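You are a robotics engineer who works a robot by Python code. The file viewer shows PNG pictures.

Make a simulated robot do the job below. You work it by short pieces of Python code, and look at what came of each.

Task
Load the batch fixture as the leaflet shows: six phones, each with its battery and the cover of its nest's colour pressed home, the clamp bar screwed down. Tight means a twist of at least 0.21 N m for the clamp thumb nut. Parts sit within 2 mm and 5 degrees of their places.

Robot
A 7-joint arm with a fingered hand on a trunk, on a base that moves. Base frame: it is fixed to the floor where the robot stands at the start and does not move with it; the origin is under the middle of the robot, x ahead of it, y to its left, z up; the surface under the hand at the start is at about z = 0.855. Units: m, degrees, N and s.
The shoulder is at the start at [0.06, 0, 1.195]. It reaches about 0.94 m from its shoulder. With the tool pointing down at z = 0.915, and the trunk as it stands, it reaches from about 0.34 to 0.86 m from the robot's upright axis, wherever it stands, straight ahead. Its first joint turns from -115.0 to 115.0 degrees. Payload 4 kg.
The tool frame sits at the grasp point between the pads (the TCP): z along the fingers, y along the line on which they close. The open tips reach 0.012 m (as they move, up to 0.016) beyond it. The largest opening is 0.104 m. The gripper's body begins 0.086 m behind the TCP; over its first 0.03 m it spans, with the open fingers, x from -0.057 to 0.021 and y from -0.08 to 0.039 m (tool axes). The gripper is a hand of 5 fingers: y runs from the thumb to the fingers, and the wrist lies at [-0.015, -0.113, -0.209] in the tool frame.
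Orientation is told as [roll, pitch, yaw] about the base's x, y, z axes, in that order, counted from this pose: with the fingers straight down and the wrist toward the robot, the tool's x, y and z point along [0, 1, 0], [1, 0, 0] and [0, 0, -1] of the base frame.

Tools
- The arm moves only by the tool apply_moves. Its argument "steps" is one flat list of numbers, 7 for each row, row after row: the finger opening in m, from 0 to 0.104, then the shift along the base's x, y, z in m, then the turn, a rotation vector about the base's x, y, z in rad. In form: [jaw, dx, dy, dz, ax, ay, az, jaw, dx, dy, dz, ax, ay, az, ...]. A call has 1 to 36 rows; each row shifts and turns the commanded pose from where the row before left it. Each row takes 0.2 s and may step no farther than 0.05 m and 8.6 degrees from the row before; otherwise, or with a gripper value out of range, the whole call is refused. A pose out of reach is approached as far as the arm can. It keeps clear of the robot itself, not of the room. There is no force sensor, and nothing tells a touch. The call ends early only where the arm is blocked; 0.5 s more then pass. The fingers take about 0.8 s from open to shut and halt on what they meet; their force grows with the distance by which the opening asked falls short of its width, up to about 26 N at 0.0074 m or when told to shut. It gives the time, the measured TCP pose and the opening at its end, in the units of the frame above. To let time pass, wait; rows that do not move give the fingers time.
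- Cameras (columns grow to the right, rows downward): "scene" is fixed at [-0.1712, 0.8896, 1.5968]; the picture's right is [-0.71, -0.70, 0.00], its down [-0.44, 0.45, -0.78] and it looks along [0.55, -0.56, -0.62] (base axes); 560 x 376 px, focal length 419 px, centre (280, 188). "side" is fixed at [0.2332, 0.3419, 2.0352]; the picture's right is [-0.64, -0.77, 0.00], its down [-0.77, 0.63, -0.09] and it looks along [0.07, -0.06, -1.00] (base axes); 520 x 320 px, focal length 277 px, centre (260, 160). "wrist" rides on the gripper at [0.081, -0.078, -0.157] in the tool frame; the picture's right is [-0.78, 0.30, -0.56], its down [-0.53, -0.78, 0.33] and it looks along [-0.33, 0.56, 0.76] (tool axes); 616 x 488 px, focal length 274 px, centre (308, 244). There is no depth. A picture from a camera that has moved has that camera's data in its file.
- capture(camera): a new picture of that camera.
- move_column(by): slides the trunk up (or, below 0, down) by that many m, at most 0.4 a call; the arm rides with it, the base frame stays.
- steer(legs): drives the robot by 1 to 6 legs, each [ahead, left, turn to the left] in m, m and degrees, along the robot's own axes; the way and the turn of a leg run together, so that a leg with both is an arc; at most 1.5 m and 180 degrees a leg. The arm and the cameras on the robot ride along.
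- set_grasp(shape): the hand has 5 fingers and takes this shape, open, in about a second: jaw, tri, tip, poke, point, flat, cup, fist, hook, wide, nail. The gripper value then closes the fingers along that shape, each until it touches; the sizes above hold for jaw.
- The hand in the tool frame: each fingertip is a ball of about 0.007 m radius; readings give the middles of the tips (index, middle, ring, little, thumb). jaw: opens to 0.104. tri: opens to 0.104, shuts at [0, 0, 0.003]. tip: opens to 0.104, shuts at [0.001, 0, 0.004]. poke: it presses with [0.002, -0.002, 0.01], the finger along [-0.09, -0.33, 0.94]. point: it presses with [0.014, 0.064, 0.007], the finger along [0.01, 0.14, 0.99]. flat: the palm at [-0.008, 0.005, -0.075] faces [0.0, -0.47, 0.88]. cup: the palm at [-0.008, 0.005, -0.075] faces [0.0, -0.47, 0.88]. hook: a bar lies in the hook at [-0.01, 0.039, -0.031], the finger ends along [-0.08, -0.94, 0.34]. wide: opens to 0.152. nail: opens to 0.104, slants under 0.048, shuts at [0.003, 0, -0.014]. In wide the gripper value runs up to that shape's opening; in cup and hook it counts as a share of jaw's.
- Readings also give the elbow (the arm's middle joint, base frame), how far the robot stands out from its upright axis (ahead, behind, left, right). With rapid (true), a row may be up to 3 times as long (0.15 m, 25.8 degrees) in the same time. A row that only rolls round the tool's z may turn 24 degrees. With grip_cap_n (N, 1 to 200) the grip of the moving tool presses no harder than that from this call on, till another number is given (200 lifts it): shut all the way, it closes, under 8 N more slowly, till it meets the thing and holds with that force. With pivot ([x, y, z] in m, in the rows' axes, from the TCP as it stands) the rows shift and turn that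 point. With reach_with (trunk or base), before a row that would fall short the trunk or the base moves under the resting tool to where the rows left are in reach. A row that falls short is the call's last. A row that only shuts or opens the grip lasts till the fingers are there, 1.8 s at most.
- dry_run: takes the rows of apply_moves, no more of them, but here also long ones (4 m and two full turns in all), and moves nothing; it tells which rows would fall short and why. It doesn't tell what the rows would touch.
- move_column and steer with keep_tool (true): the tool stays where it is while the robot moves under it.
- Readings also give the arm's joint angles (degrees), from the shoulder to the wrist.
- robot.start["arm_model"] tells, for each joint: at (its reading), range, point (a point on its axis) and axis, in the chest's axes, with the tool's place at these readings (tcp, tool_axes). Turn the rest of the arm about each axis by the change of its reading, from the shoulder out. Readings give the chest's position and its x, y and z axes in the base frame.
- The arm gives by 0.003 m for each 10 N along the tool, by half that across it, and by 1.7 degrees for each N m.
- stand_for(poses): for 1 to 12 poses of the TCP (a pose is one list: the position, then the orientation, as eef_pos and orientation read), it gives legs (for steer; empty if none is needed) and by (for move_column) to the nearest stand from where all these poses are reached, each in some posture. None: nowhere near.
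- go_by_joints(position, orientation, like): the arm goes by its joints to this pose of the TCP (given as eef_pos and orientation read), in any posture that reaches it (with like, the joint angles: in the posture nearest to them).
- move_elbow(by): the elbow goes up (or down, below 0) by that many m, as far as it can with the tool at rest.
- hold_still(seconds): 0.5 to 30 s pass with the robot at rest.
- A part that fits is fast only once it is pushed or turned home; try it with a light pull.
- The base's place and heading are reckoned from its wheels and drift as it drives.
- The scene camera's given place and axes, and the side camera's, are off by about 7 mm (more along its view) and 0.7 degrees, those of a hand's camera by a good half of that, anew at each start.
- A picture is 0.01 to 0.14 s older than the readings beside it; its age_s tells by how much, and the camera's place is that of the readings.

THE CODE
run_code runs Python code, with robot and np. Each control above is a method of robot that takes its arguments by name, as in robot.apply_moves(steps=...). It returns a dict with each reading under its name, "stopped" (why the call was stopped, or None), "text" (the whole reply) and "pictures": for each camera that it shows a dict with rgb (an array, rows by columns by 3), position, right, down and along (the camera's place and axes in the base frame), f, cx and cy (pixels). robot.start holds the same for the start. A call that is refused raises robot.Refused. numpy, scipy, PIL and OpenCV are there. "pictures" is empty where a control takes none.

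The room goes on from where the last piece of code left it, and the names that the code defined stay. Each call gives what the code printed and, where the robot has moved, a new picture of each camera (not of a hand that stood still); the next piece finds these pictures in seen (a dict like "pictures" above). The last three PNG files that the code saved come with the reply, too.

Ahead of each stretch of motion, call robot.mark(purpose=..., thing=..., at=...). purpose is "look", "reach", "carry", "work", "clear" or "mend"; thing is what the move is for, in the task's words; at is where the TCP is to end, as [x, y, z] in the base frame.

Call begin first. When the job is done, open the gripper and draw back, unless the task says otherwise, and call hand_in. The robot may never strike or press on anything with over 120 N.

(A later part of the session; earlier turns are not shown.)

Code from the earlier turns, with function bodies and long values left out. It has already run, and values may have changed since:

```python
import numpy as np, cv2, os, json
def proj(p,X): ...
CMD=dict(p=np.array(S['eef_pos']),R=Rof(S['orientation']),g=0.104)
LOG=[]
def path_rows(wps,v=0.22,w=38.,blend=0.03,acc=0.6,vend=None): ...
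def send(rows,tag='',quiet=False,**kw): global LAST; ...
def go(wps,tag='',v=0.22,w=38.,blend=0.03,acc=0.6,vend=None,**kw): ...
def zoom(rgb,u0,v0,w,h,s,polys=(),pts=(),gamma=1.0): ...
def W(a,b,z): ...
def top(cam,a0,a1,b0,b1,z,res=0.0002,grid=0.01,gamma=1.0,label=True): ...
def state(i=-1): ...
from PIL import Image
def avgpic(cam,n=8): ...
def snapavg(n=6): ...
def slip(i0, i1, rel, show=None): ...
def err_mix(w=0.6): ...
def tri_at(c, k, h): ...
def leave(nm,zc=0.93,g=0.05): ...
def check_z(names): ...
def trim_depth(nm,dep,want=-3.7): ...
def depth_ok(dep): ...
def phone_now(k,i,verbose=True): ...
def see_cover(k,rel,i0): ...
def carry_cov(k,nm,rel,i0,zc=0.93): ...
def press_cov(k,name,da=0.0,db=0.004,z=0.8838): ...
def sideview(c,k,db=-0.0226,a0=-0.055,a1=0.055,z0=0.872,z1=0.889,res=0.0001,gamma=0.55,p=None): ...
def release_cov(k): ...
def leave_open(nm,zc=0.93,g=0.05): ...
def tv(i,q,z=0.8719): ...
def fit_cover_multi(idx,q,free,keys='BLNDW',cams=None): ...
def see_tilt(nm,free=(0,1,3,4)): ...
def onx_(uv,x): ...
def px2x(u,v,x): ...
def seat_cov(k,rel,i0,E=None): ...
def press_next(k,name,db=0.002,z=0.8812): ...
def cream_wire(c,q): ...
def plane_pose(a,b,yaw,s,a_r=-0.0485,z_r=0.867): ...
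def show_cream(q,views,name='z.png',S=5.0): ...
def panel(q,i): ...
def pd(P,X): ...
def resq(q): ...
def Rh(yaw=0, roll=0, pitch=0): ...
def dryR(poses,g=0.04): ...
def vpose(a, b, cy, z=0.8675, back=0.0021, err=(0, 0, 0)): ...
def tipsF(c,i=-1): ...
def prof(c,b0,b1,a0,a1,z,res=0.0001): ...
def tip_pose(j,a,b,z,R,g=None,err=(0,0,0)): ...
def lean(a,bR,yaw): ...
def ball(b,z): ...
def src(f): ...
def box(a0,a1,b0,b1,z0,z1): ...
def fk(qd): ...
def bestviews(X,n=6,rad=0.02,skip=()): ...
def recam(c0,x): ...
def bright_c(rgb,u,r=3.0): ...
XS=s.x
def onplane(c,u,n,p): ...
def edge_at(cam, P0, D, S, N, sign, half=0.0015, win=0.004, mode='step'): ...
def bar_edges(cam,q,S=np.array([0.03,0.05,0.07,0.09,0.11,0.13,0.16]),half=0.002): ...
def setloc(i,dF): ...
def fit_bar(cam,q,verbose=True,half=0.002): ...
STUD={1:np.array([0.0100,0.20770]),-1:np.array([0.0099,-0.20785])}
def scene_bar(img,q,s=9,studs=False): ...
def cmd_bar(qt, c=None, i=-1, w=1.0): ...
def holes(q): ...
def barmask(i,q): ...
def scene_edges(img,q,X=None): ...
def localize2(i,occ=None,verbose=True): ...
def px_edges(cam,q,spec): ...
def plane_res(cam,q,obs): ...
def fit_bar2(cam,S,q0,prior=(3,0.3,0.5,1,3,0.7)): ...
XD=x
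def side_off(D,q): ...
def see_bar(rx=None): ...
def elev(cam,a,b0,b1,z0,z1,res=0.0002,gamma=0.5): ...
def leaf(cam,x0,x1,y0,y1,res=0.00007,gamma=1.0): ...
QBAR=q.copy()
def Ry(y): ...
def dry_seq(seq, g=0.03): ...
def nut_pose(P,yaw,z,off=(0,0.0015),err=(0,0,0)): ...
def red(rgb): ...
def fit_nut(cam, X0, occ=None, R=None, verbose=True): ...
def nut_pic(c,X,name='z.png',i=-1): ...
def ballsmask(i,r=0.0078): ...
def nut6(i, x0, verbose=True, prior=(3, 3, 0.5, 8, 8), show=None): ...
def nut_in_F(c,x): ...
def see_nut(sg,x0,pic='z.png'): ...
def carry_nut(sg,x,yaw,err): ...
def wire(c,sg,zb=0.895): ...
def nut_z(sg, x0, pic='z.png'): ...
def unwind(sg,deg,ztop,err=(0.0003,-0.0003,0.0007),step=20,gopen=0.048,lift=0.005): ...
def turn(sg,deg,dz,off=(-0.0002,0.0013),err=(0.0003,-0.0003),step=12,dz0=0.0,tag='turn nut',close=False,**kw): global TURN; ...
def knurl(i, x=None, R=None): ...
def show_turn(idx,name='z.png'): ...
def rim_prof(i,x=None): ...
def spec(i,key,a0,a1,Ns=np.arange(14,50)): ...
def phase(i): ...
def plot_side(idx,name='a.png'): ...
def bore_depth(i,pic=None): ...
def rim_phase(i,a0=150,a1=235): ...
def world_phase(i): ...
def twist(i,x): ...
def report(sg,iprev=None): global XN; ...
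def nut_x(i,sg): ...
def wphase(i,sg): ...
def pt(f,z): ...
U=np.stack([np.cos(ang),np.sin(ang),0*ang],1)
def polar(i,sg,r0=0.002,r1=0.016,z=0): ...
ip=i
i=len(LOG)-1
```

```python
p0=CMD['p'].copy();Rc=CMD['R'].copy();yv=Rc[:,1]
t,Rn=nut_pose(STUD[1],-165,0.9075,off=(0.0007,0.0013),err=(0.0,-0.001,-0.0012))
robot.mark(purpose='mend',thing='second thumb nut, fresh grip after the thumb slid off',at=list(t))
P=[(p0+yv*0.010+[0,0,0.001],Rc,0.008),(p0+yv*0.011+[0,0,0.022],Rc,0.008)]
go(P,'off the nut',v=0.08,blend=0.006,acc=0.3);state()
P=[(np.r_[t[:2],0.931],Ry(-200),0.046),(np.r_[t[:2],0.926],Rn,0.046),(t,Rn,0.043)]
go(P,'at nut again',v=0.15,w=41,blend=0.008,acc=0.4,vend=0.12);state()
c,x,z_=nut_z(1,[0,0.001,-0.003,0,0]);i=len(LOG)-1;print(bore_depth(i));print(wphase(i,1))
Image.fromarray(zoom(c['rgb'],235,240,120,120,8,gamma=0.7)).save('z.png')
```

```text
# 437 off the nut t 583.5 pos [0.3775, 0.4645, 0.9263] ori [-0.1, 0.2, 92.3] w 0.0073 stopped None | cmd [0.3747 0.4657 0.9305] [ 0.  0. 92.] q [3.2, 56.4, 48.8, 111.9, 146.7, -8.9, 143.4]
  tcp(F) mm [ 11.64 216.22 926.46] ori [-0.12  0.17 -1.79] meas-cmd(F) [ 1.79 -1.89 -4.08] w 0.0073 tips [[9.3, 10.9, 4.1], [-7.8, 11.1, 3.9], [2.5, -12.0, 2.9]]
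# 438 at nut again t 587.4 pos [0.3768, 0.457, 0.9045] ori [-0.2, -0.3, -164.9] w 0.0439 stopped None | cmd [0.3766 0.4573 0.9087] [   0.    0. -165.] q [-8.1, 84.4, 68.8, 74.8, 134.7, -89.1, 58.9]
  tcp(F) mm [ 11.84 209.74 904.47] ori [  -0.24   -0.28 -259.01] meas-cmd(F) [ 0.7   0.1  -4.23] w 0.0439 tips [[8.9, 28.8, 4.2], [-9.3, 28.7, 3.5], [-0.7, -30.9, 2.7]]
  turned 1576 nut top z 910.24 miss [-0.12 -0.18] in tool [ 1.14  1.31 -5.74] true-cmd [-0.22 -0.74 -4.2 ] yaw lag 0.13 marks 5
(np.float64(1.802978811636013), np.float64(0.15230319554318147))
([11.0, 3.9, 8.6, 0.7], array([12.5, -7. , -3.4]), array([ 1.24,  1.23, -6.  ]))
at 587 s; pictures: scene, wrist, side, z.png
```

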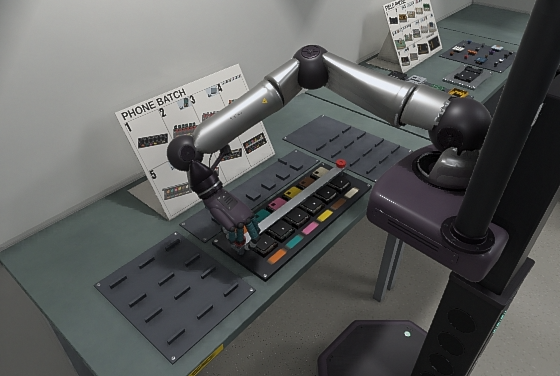

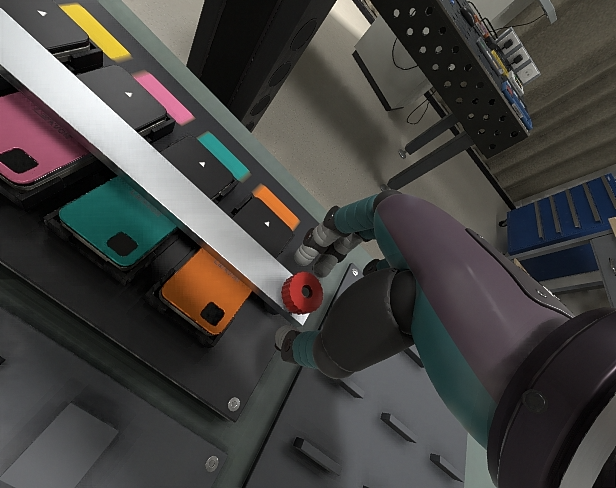

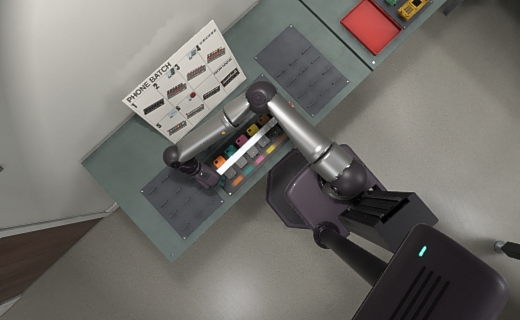

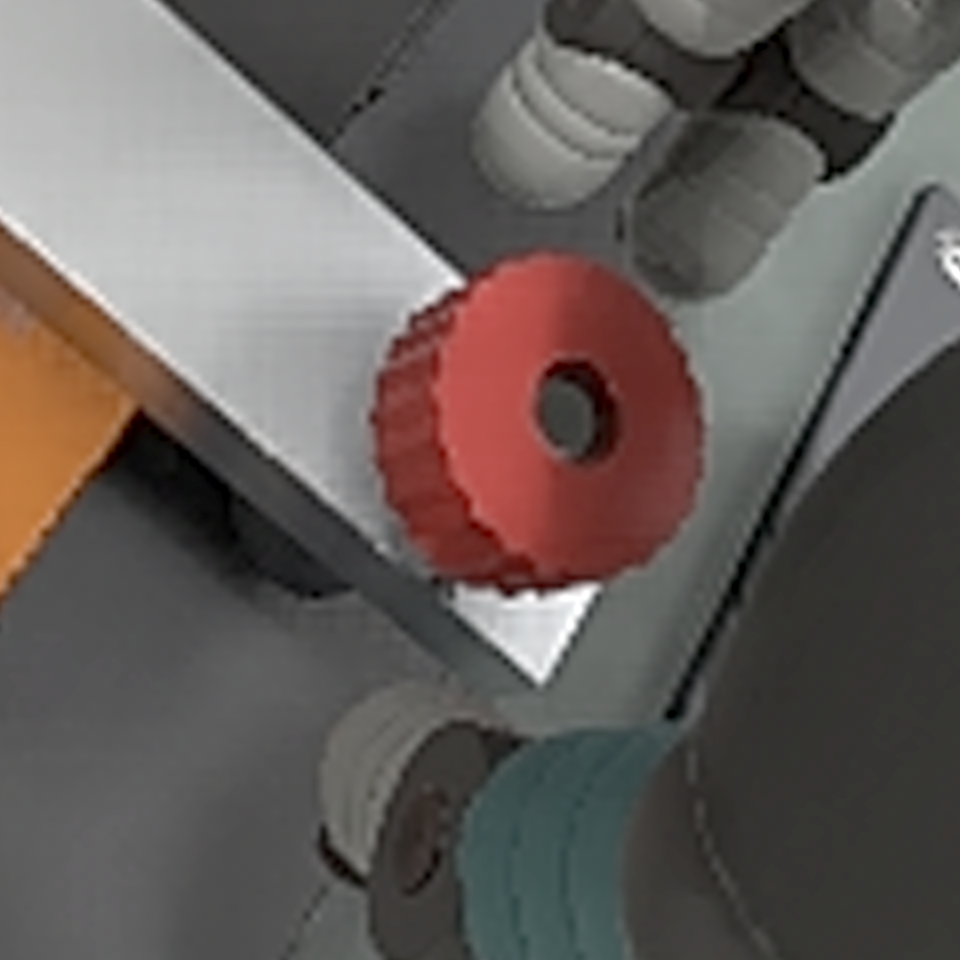

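```python
robot.mark(purpose='work',thing='second thumb nut',at=list(CMD['p']+[0,0,0.003]))
send([[0.036,0,0,0.0033,0,0,0],[0.008,0,0,0,0,0,0]],'grip nut',grip_cap_n=26);state()
c,x,z_=nut_z(1,[0,0.001,-0.004,0,0]);ip=len(LOG)-1;print(wphase(ip,1))
r=turn(1,11,0,off=(0.0009,0.0013),err=(0.0,-0.001),step=4,dz0=-0.0005,grip_cap_n=26)
c,x,z_=nut_z(1,[0,0.001,-0.004,0,0]);i=len(LOG)-1;print(bore_depth(i));print(wphase(i,1))
Image.fromarray(np.hstack([zoom(LOG[j]['pic']['rgb'],250,240,100,110,8,gamma=0.7) for j in (ip,i)])).save('z.png')
```

```text
# 440 grip nut t 588.9 pos [0.3773, 0.4565, 0.9072] ori [-0.1, -0.3, -164.9] w 0.0192 stopped None | cmd [0.3766 0.4573 0.912 ] [   0.    0. -165.] q [-8.0, 84.2, 69.0, 75.0, 134.8, -89.2, 59.0]
  tcp(F) mm [ 11.8  208.81 907.02] ori [  -0.19   -0.28 -258.99] meas-cmd(F) [ 0.66 -0.83 -4.98] w 0.0192 tips [[8.8, 16.6, 3.5], [-10.1, 17.6, 3.6], [-1.2, -16.6, 3.2]]
  turned 1576 nut top z 910.33 miss [-0.1  -0.14] in tool [ 0.78  0.98 -3.41] true-cmd [-0.44 -1.12 -5.09] yaw lag 0.13 marks 5
([11.5, 3.9, 8.7, 0.7], array([ 1. ,  5.3, -6.6]), array([ 0.83,  0.94, -3.58]))
# 442 turn nut t 590.3 pos [0.3765, 0.455, 0.9075] ori [0.0, -0.3, -175.3] w 0.0186 stopped None | cmd [0.3768 0.4573 0.9115] [   0.    0. -176.] q [-4.8, 84.1, 69.9, 77.2, 136.5, -84.6, 66.9]
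  tcp(F) mm [ 11.79 207.67 906.59] ori [   0.01   -0.26 -269.4 ] meas-cmd(F) [ 0.49 -1.93 -4.91] w 0.0186 tips [[10.0, 15.6, 4.0], [-7.7, 18.2, 2.7], [-2.5, -15.6, 2.4]]
  turned 1587 nut top z 910.48 miss [-0.11 -0.12] in tool [ 0.05  1.48 -3.53] true-cmd [ 0.05 -1.95 -4.56] yaw lag 0.74 marks 5
(np.float64(1.737144428506592), np.float64(0.2424661626776963))
([11.1, 3.1, 9.3, 0.6], array([-7.1, -3.1, -8.6]), array([ 0.08,  1.46, -3.55]))
at 590 s; pictures: scene, wrist, side, z.png
```

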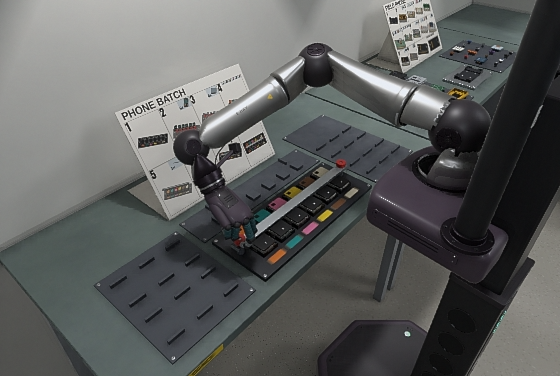

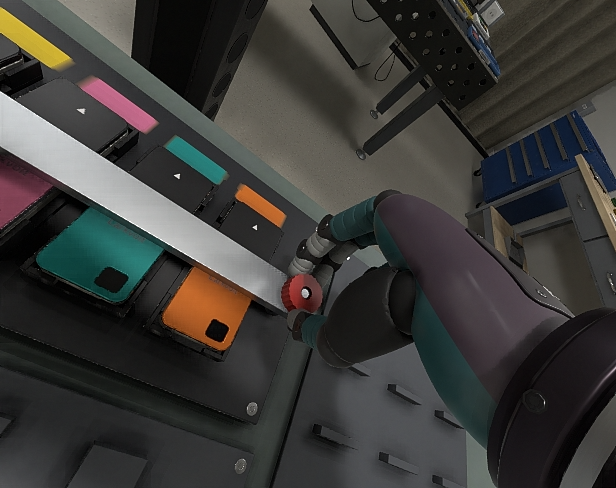

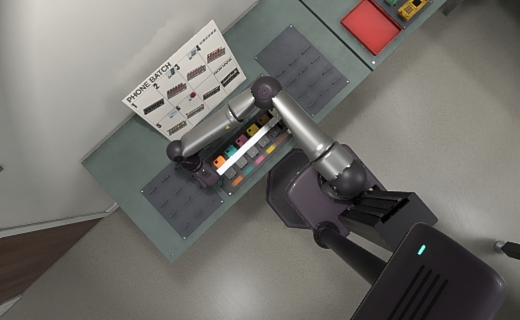

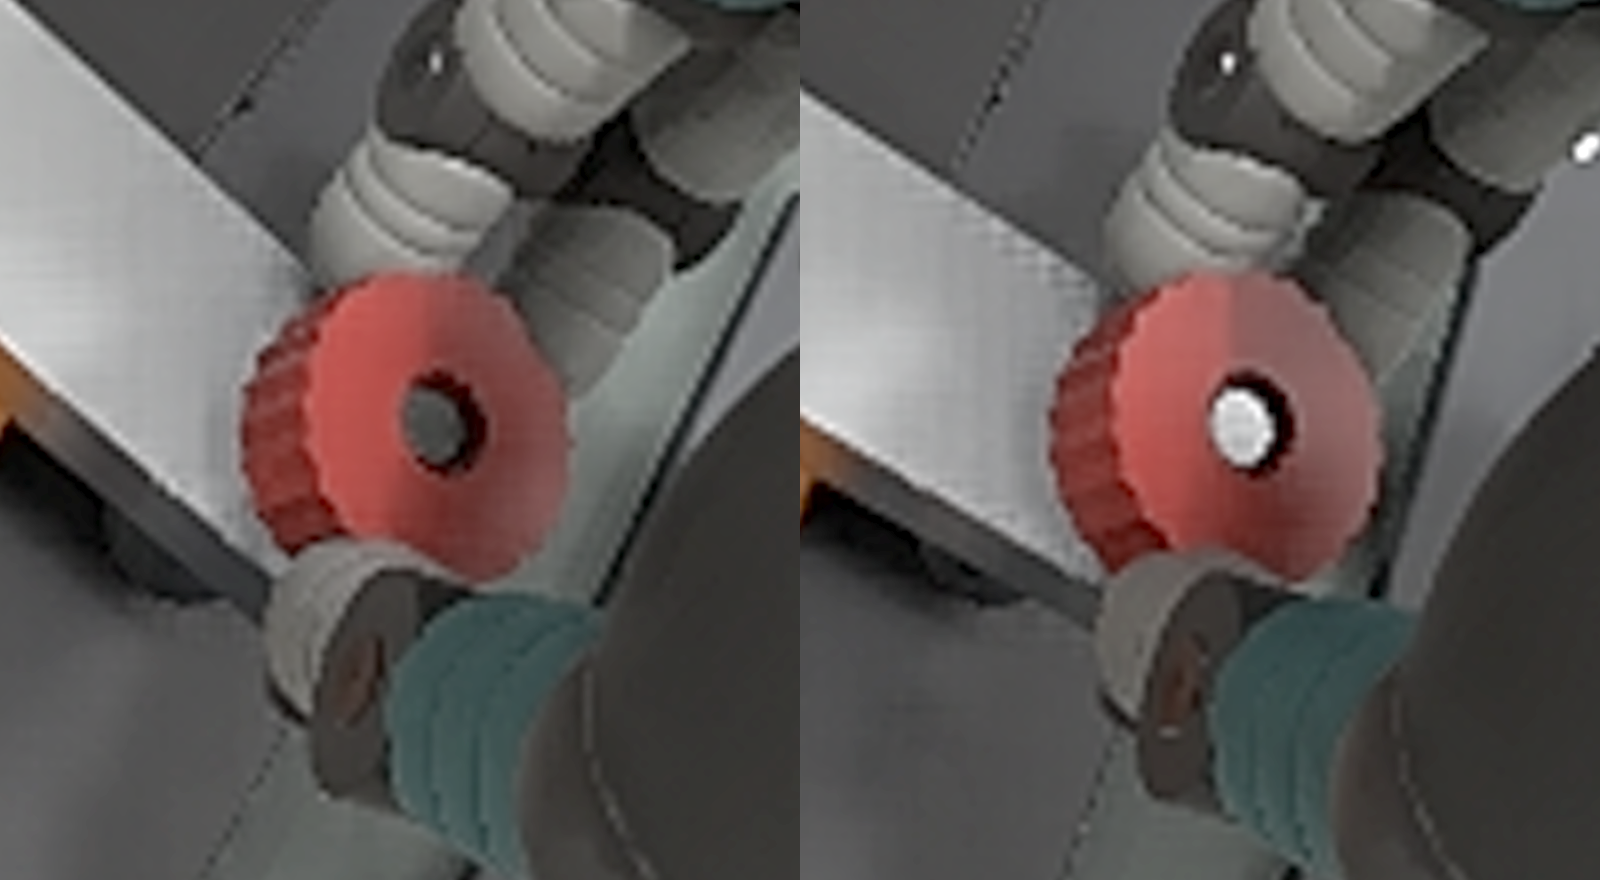

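```python
ip=i
r=turn(1,10,0,off=(0.0012,0.0013),err=(0.0,-0.0012),step=4,dz0=-0.0005,grip_cap_n=26)
c,x,z_=nut_z(1,[0,0.001,-0.004,0,0]);i=len(LOG)-1;print(bore_depth(i));print(wphase(i,1))
Image.fromarray(np.hstack([zoom(LOG[j]['pic']['rgb'],250,240,100,110,8,gamma=0.7) for j in (ip,i)])).save('z.png')
```

```text
# 444 turn nut t 591.7 pos [0.3776, 0.4567, 0.9063] ori [-0.1, -0.2, 174.8] w 0.0176 stopped None | cmd [0.3769 0.4576 0.911 ] [  0.   0. 174.] q [-1.9, 83.7, 69.8, 79.8, 138.0, -78.7, 74.0]
  tcp(F) mm [ 12.18 208.91 906.45] ori [-0.09 -0.2  80.75] meas-cmd(F) [ 0.69 -0.94 -4.55] w 0.0176 tips [[10.1, 17.6, 4.1], [-7.2, 16.1, 2.9], [-2.5, -15.6, 2.4]]
  turned 1597 nut top z 910.50 miss [-0.12 -0.09] in tool [ 2.1   1.27 -3.74] true-cmd [-0.03 -0.36 -4.25] yaw lag 0.83 marks 5
(np.float64(1.7321785860812837), np.float64(0.2872402788286084))
([11.0, 2.9, 9.0, 0.5], array([  2. ,   4.1, -15.3]), array([ 2.12,  1.26, -3.74]))
at 592 s; pictures: scene, wrist, side, z.png
```

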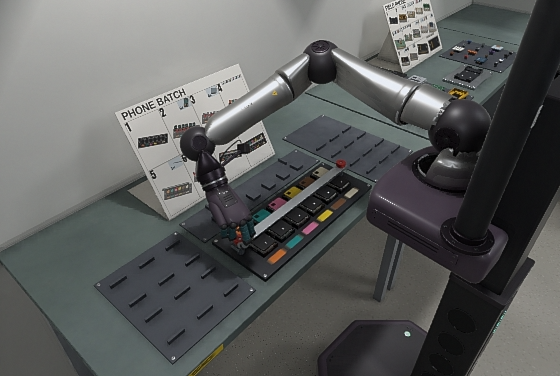

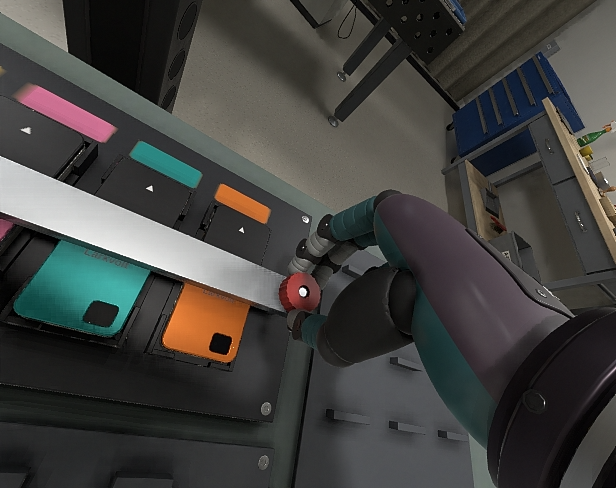

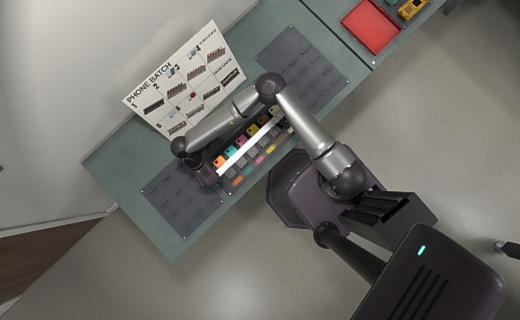

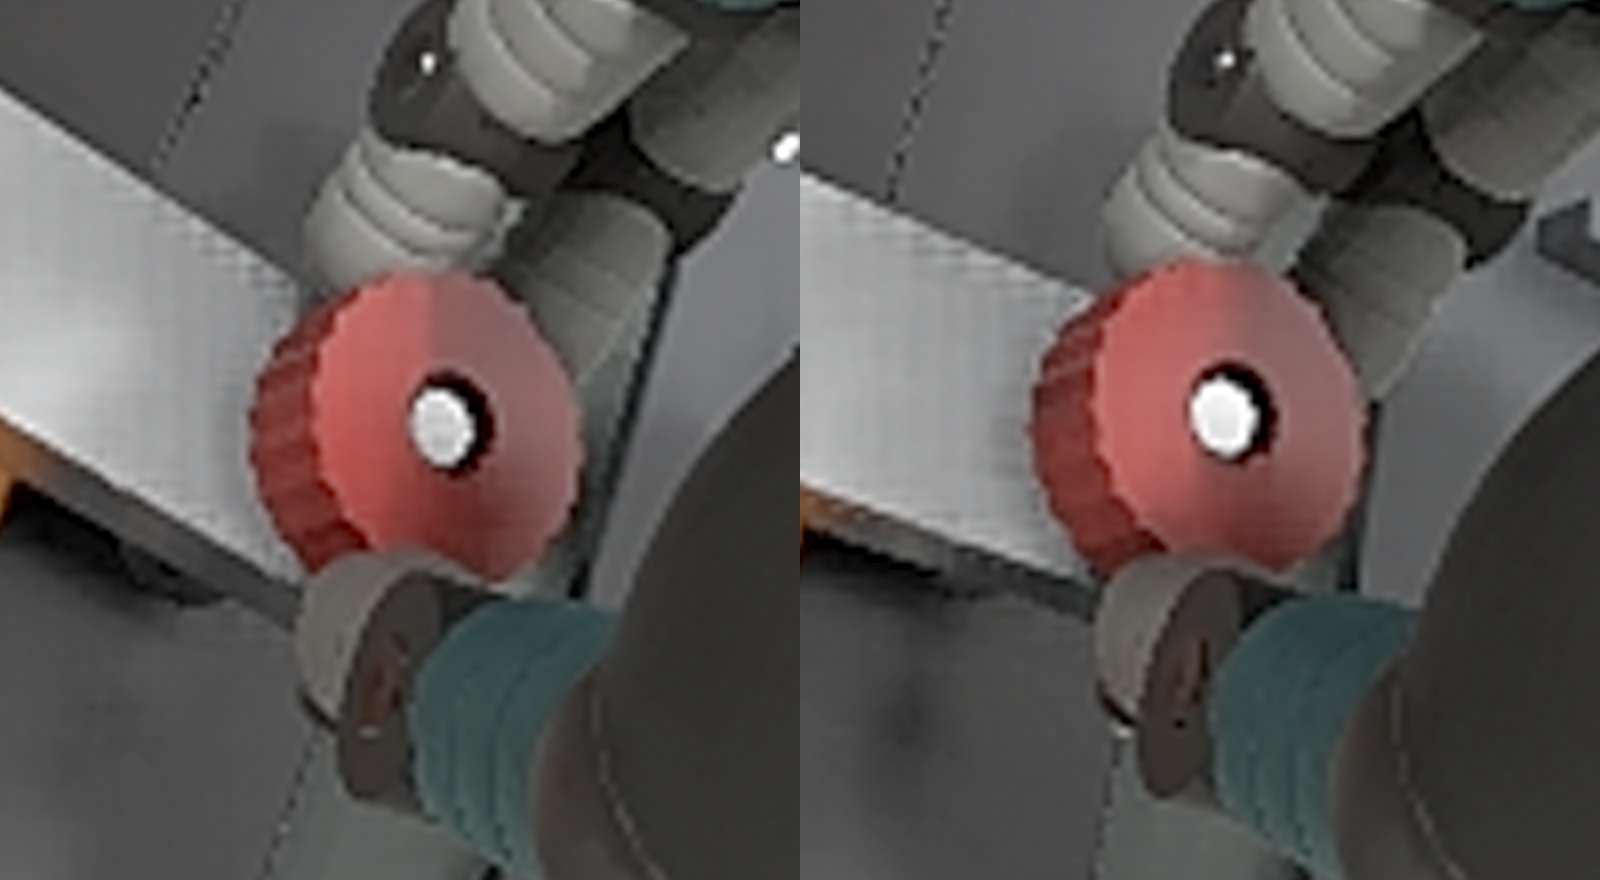

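```python
p0=CMD['p'].copy();Rc=CMD['R'].copy();t=p0+[0,0.0,0.14]
robot.mark(purpose='clear',thing='second thumb nut',at=list(t))
rows=[[0.040,0,0,0,0,0,0]]
CMD['g']=0.040
rows+=path_rows([(p0+[0,0,0.03],Rc,0.056),(t,Ry(-156),0.08)],0.2,38,0.02,0.4,0.3)
send(rows,'draw back');state()
i=snapavg(10);c=localize2(i,barmask(i,QBAR))
Image.fromarray(cv2.resize((255*(c['rgb']/255.)**0.75).astype(np.uint8),None,fx=2.2,fy=2.2,interpolation=cv2.INTER_CUBIC)).save('z.png')
```

```text
# 446 draw back t 594.7 pos [0.3767, 0.4564, 1.0464] ori [-0.1, -0.1, -155.9] w 0.0805 stopped None | cmd [0.3769 0.4576 1.051 ] [   0.    0. -156.] q [-8.5, 72.6, 77.9, 73.8, 141.0, -104.5, 57.7]
  tcp(F) mm [  11.45  209.25 1046.33] ori [  -0.16   -0.1  -250.03] meas-cmd(F) [-0.04 -0.6  -4.67] w 0.0805 tips [[8.8, 48.0, 4.4], [-9.1, 46.8, 4.7], [-0.4, -47.6, 3.3]]
  loc2 447 {'L0': [-0.1, 0.1], 'L1': [-0.0, 0.1], 'L2': [0.1, 0.1], 'L3': [-0.1, -0.2], 'L4': [-0.1, -0.1], 'L5': [0.8, 0.8], 'bt_nl': [0.0, -0.1], 'fx_fl': [-0.1, 0.0], 'fx_nl': [0.1, 0.1], 'ph_nr': [0.0, -0.1], 't1': [-0.1, -0.0], 't2': [0.0, -0.0], 't3': [0.0, 0.0], 't4': [0.2, 0.1], 't5': [-0.1, -0.1]} shift(F) [-0.07 -0.33 -0.42] [ 0.01  0.02 -0.08] true-cmd(F) [-0.11 -0.93 -5.09]
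at 595 s; pictures: scene, wrist, side, z.png
```

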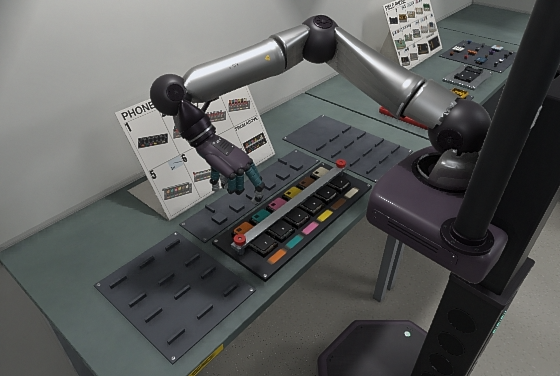

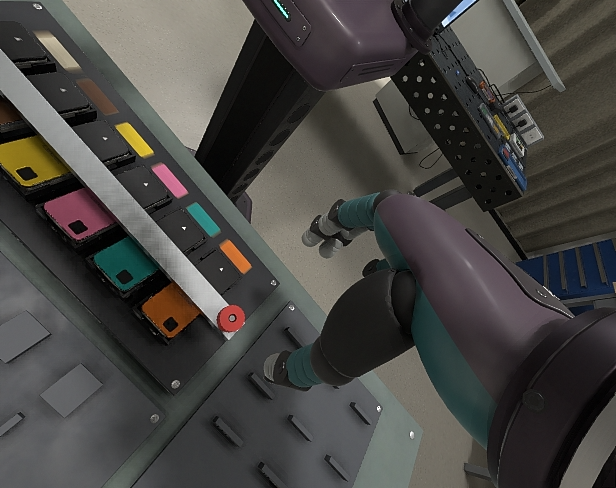

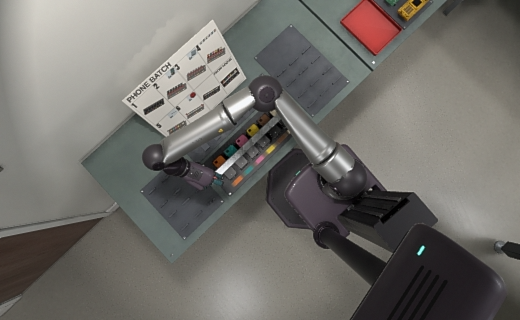

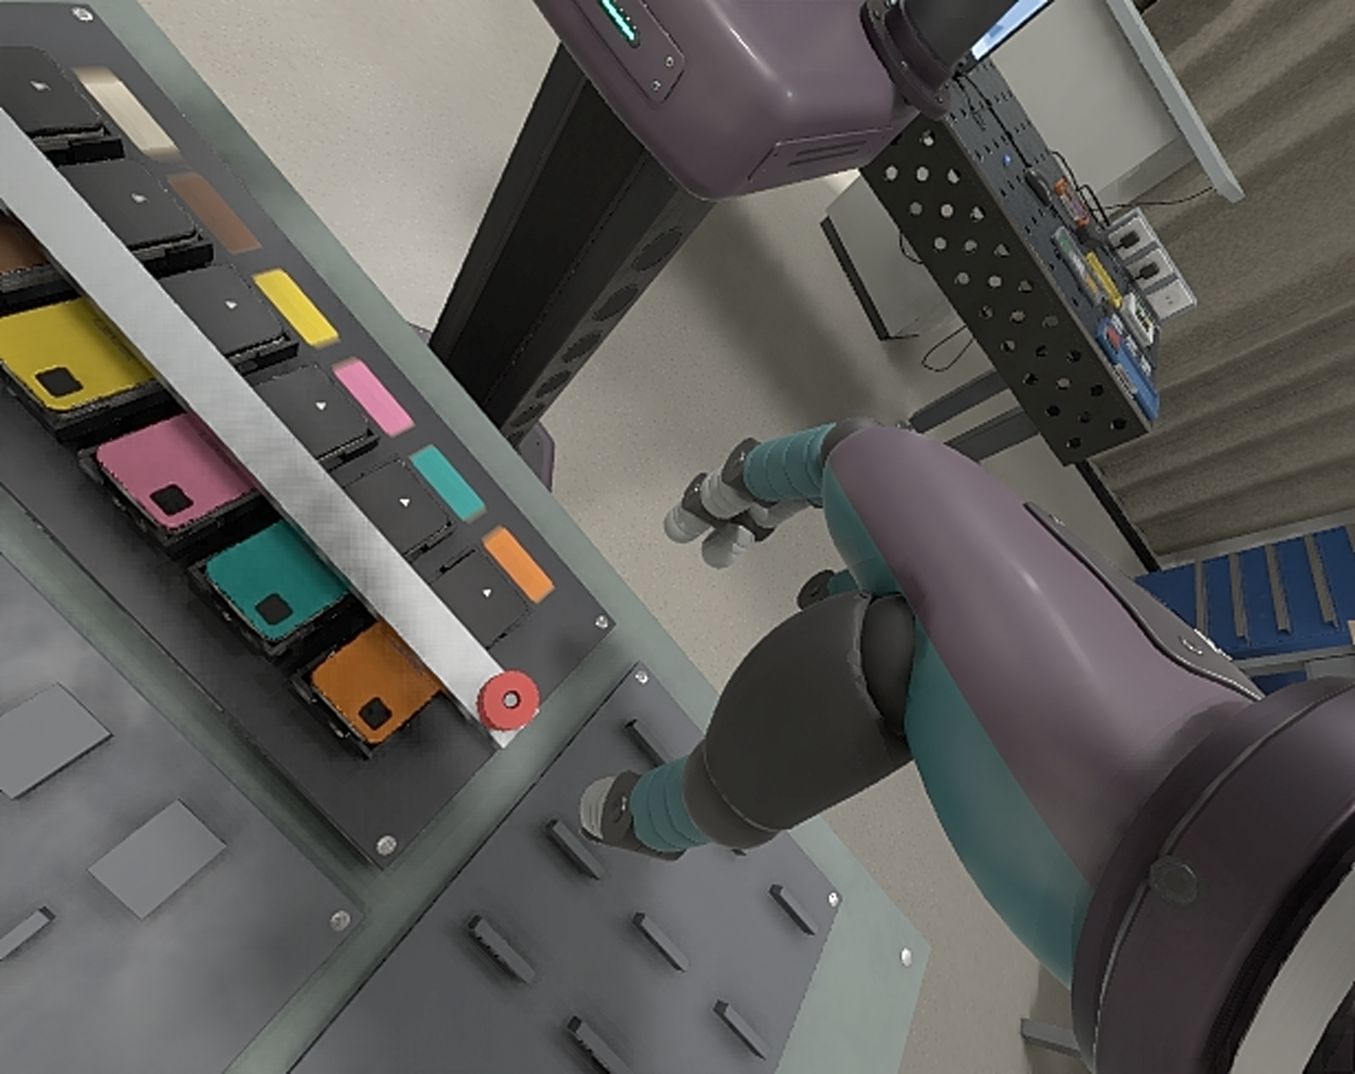

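```python
cs=recam(avgpic('scene',20),XS);cd=recam(avgpic('side',20),XD)
a=top(c,-0.095,0.095,-0.235,0.235,0.8845,res=0.0003,grid=0,gamma=0.65)
b=top(cs,-0.095,0.095,-0.235,0.235,0.8845,res=0.0003,grid=0,gamma=0.65)
Image.fromarray(np.vstack([a,b])).save('z.png')
lf=zoom(LOG[339]['pic']['rgb'],340,0,250,150,6,gamma=0.9)
Image.fromarray(lf).save('l.png')
ims=[]
for sg in (1,-1):
    T=W(*STUD[sg],0.9105);u=proj(cs,T)
    ims.append(zoom(cs['rgb'],u[0]-16,u[1]-12,32,32,20,polys=[proj(cs,T+U*0.014),proj(cs,T-[0,0,0.012]+U*0.014)],gamma=0.7))
Image.fromarray(np.hstack(ims)).save('n.png')
fit_nut(c,W(*STUD[1],0.9105));fit_nut(cs,W(*STUD[1],0.9105));fit_nut(cs,W(*STUD[-1],0.9105))
```

```text
nut {'bore': ([10.21, 207.55, 910.5], np.float64(4.45), 72), 'rim': ([10.08, 207.7, 910.5], np.float64(13.8), 72)}
  nut {'bore': ([10.94, 207.31, 910.5], np.float64(4.35), 72), 'rim': ([11.28, 207.44, 910.5], np.float64(13.9), 72)}
  nut {'bore': ([10.37, -209.88, 910.5], np.float64(4.21), 72), 'rim': ([10.17, -208.73, 910.5], np.float64(14.08), 72)}
at 595 s; pictures: z.png, l.png, n.png
```

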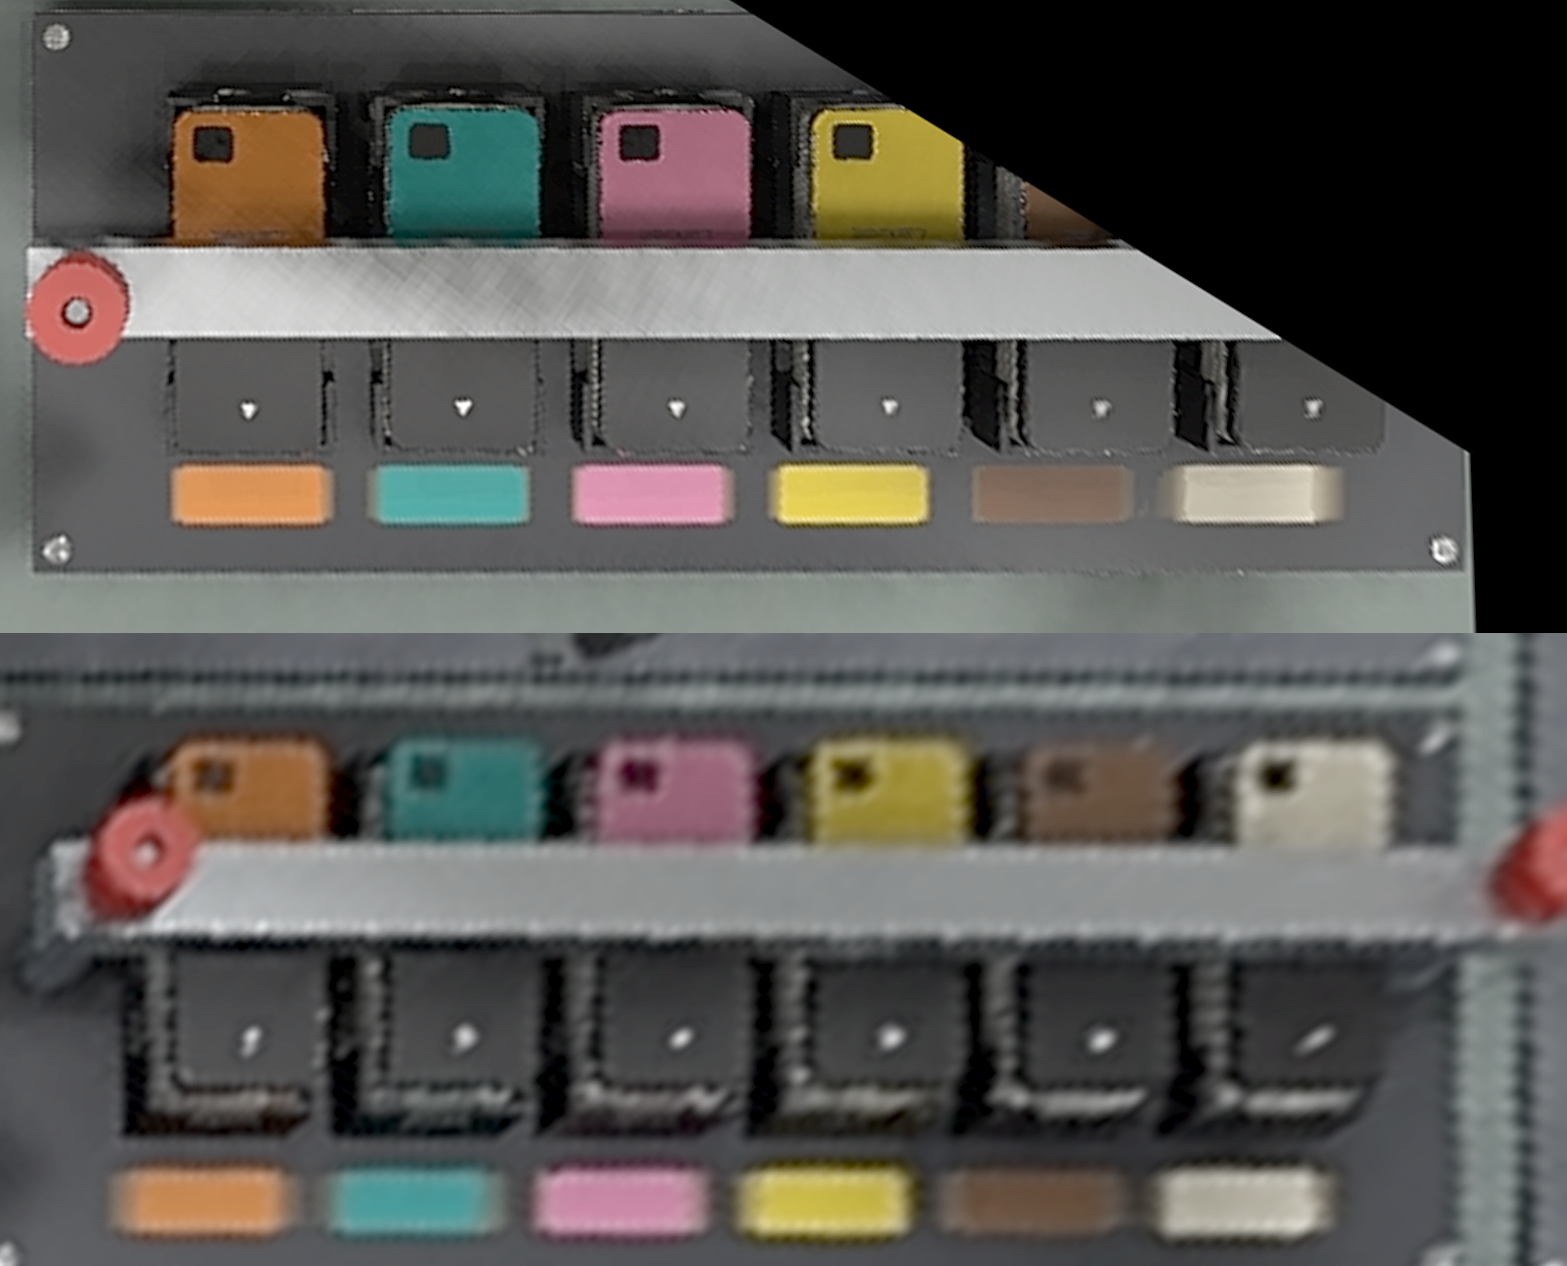

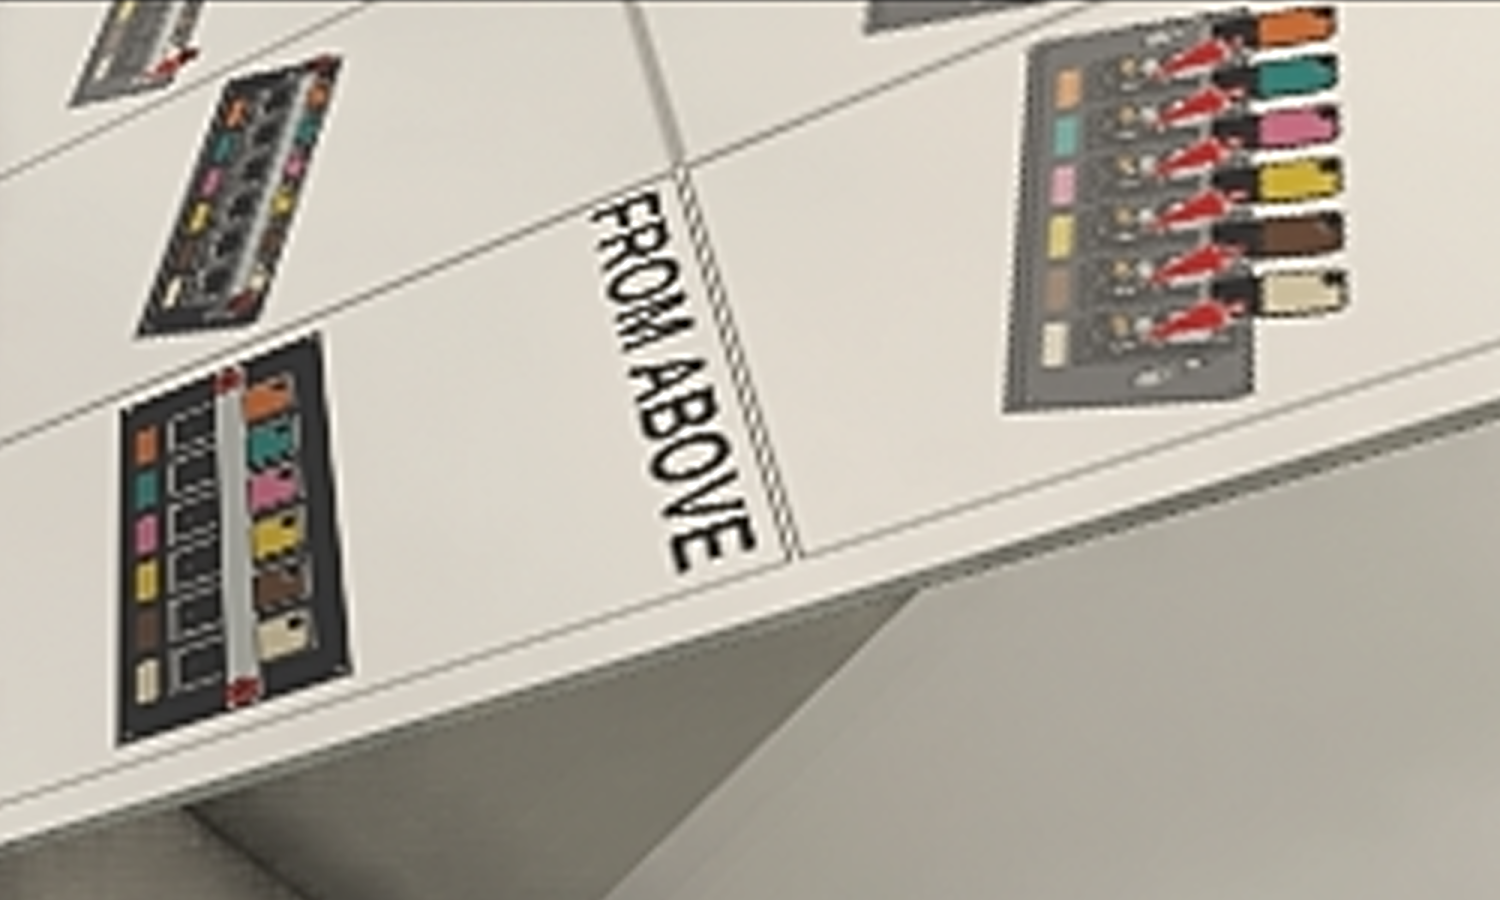

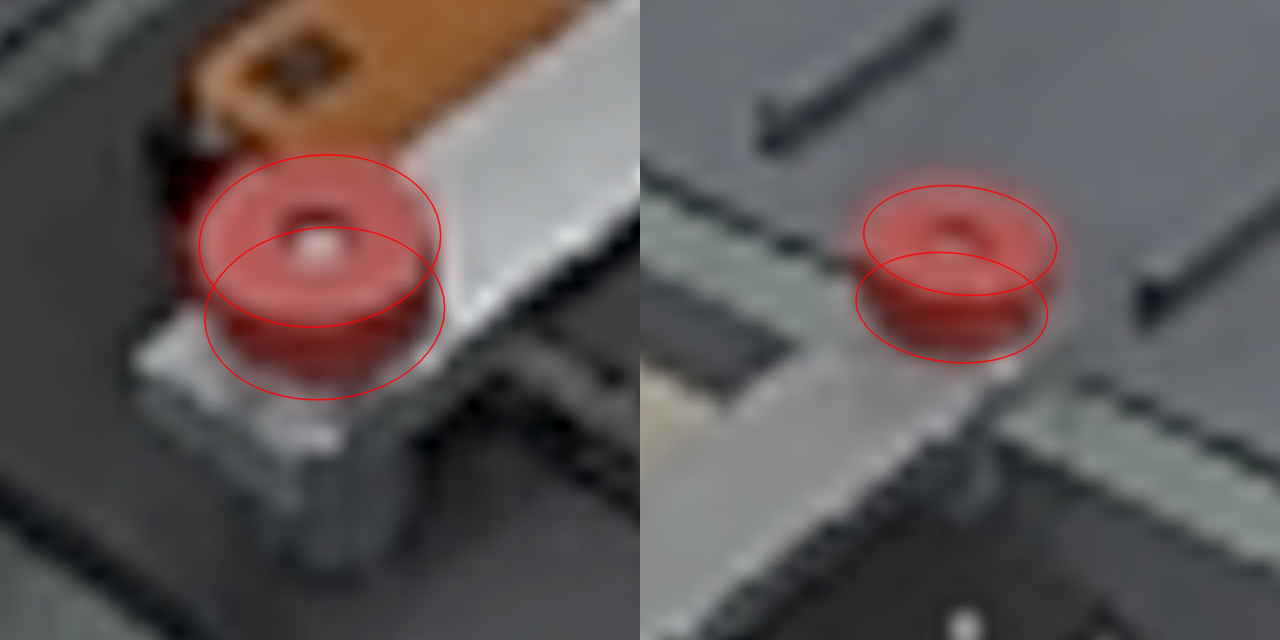

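Request:
hand_in()

```text
Handed in.
```

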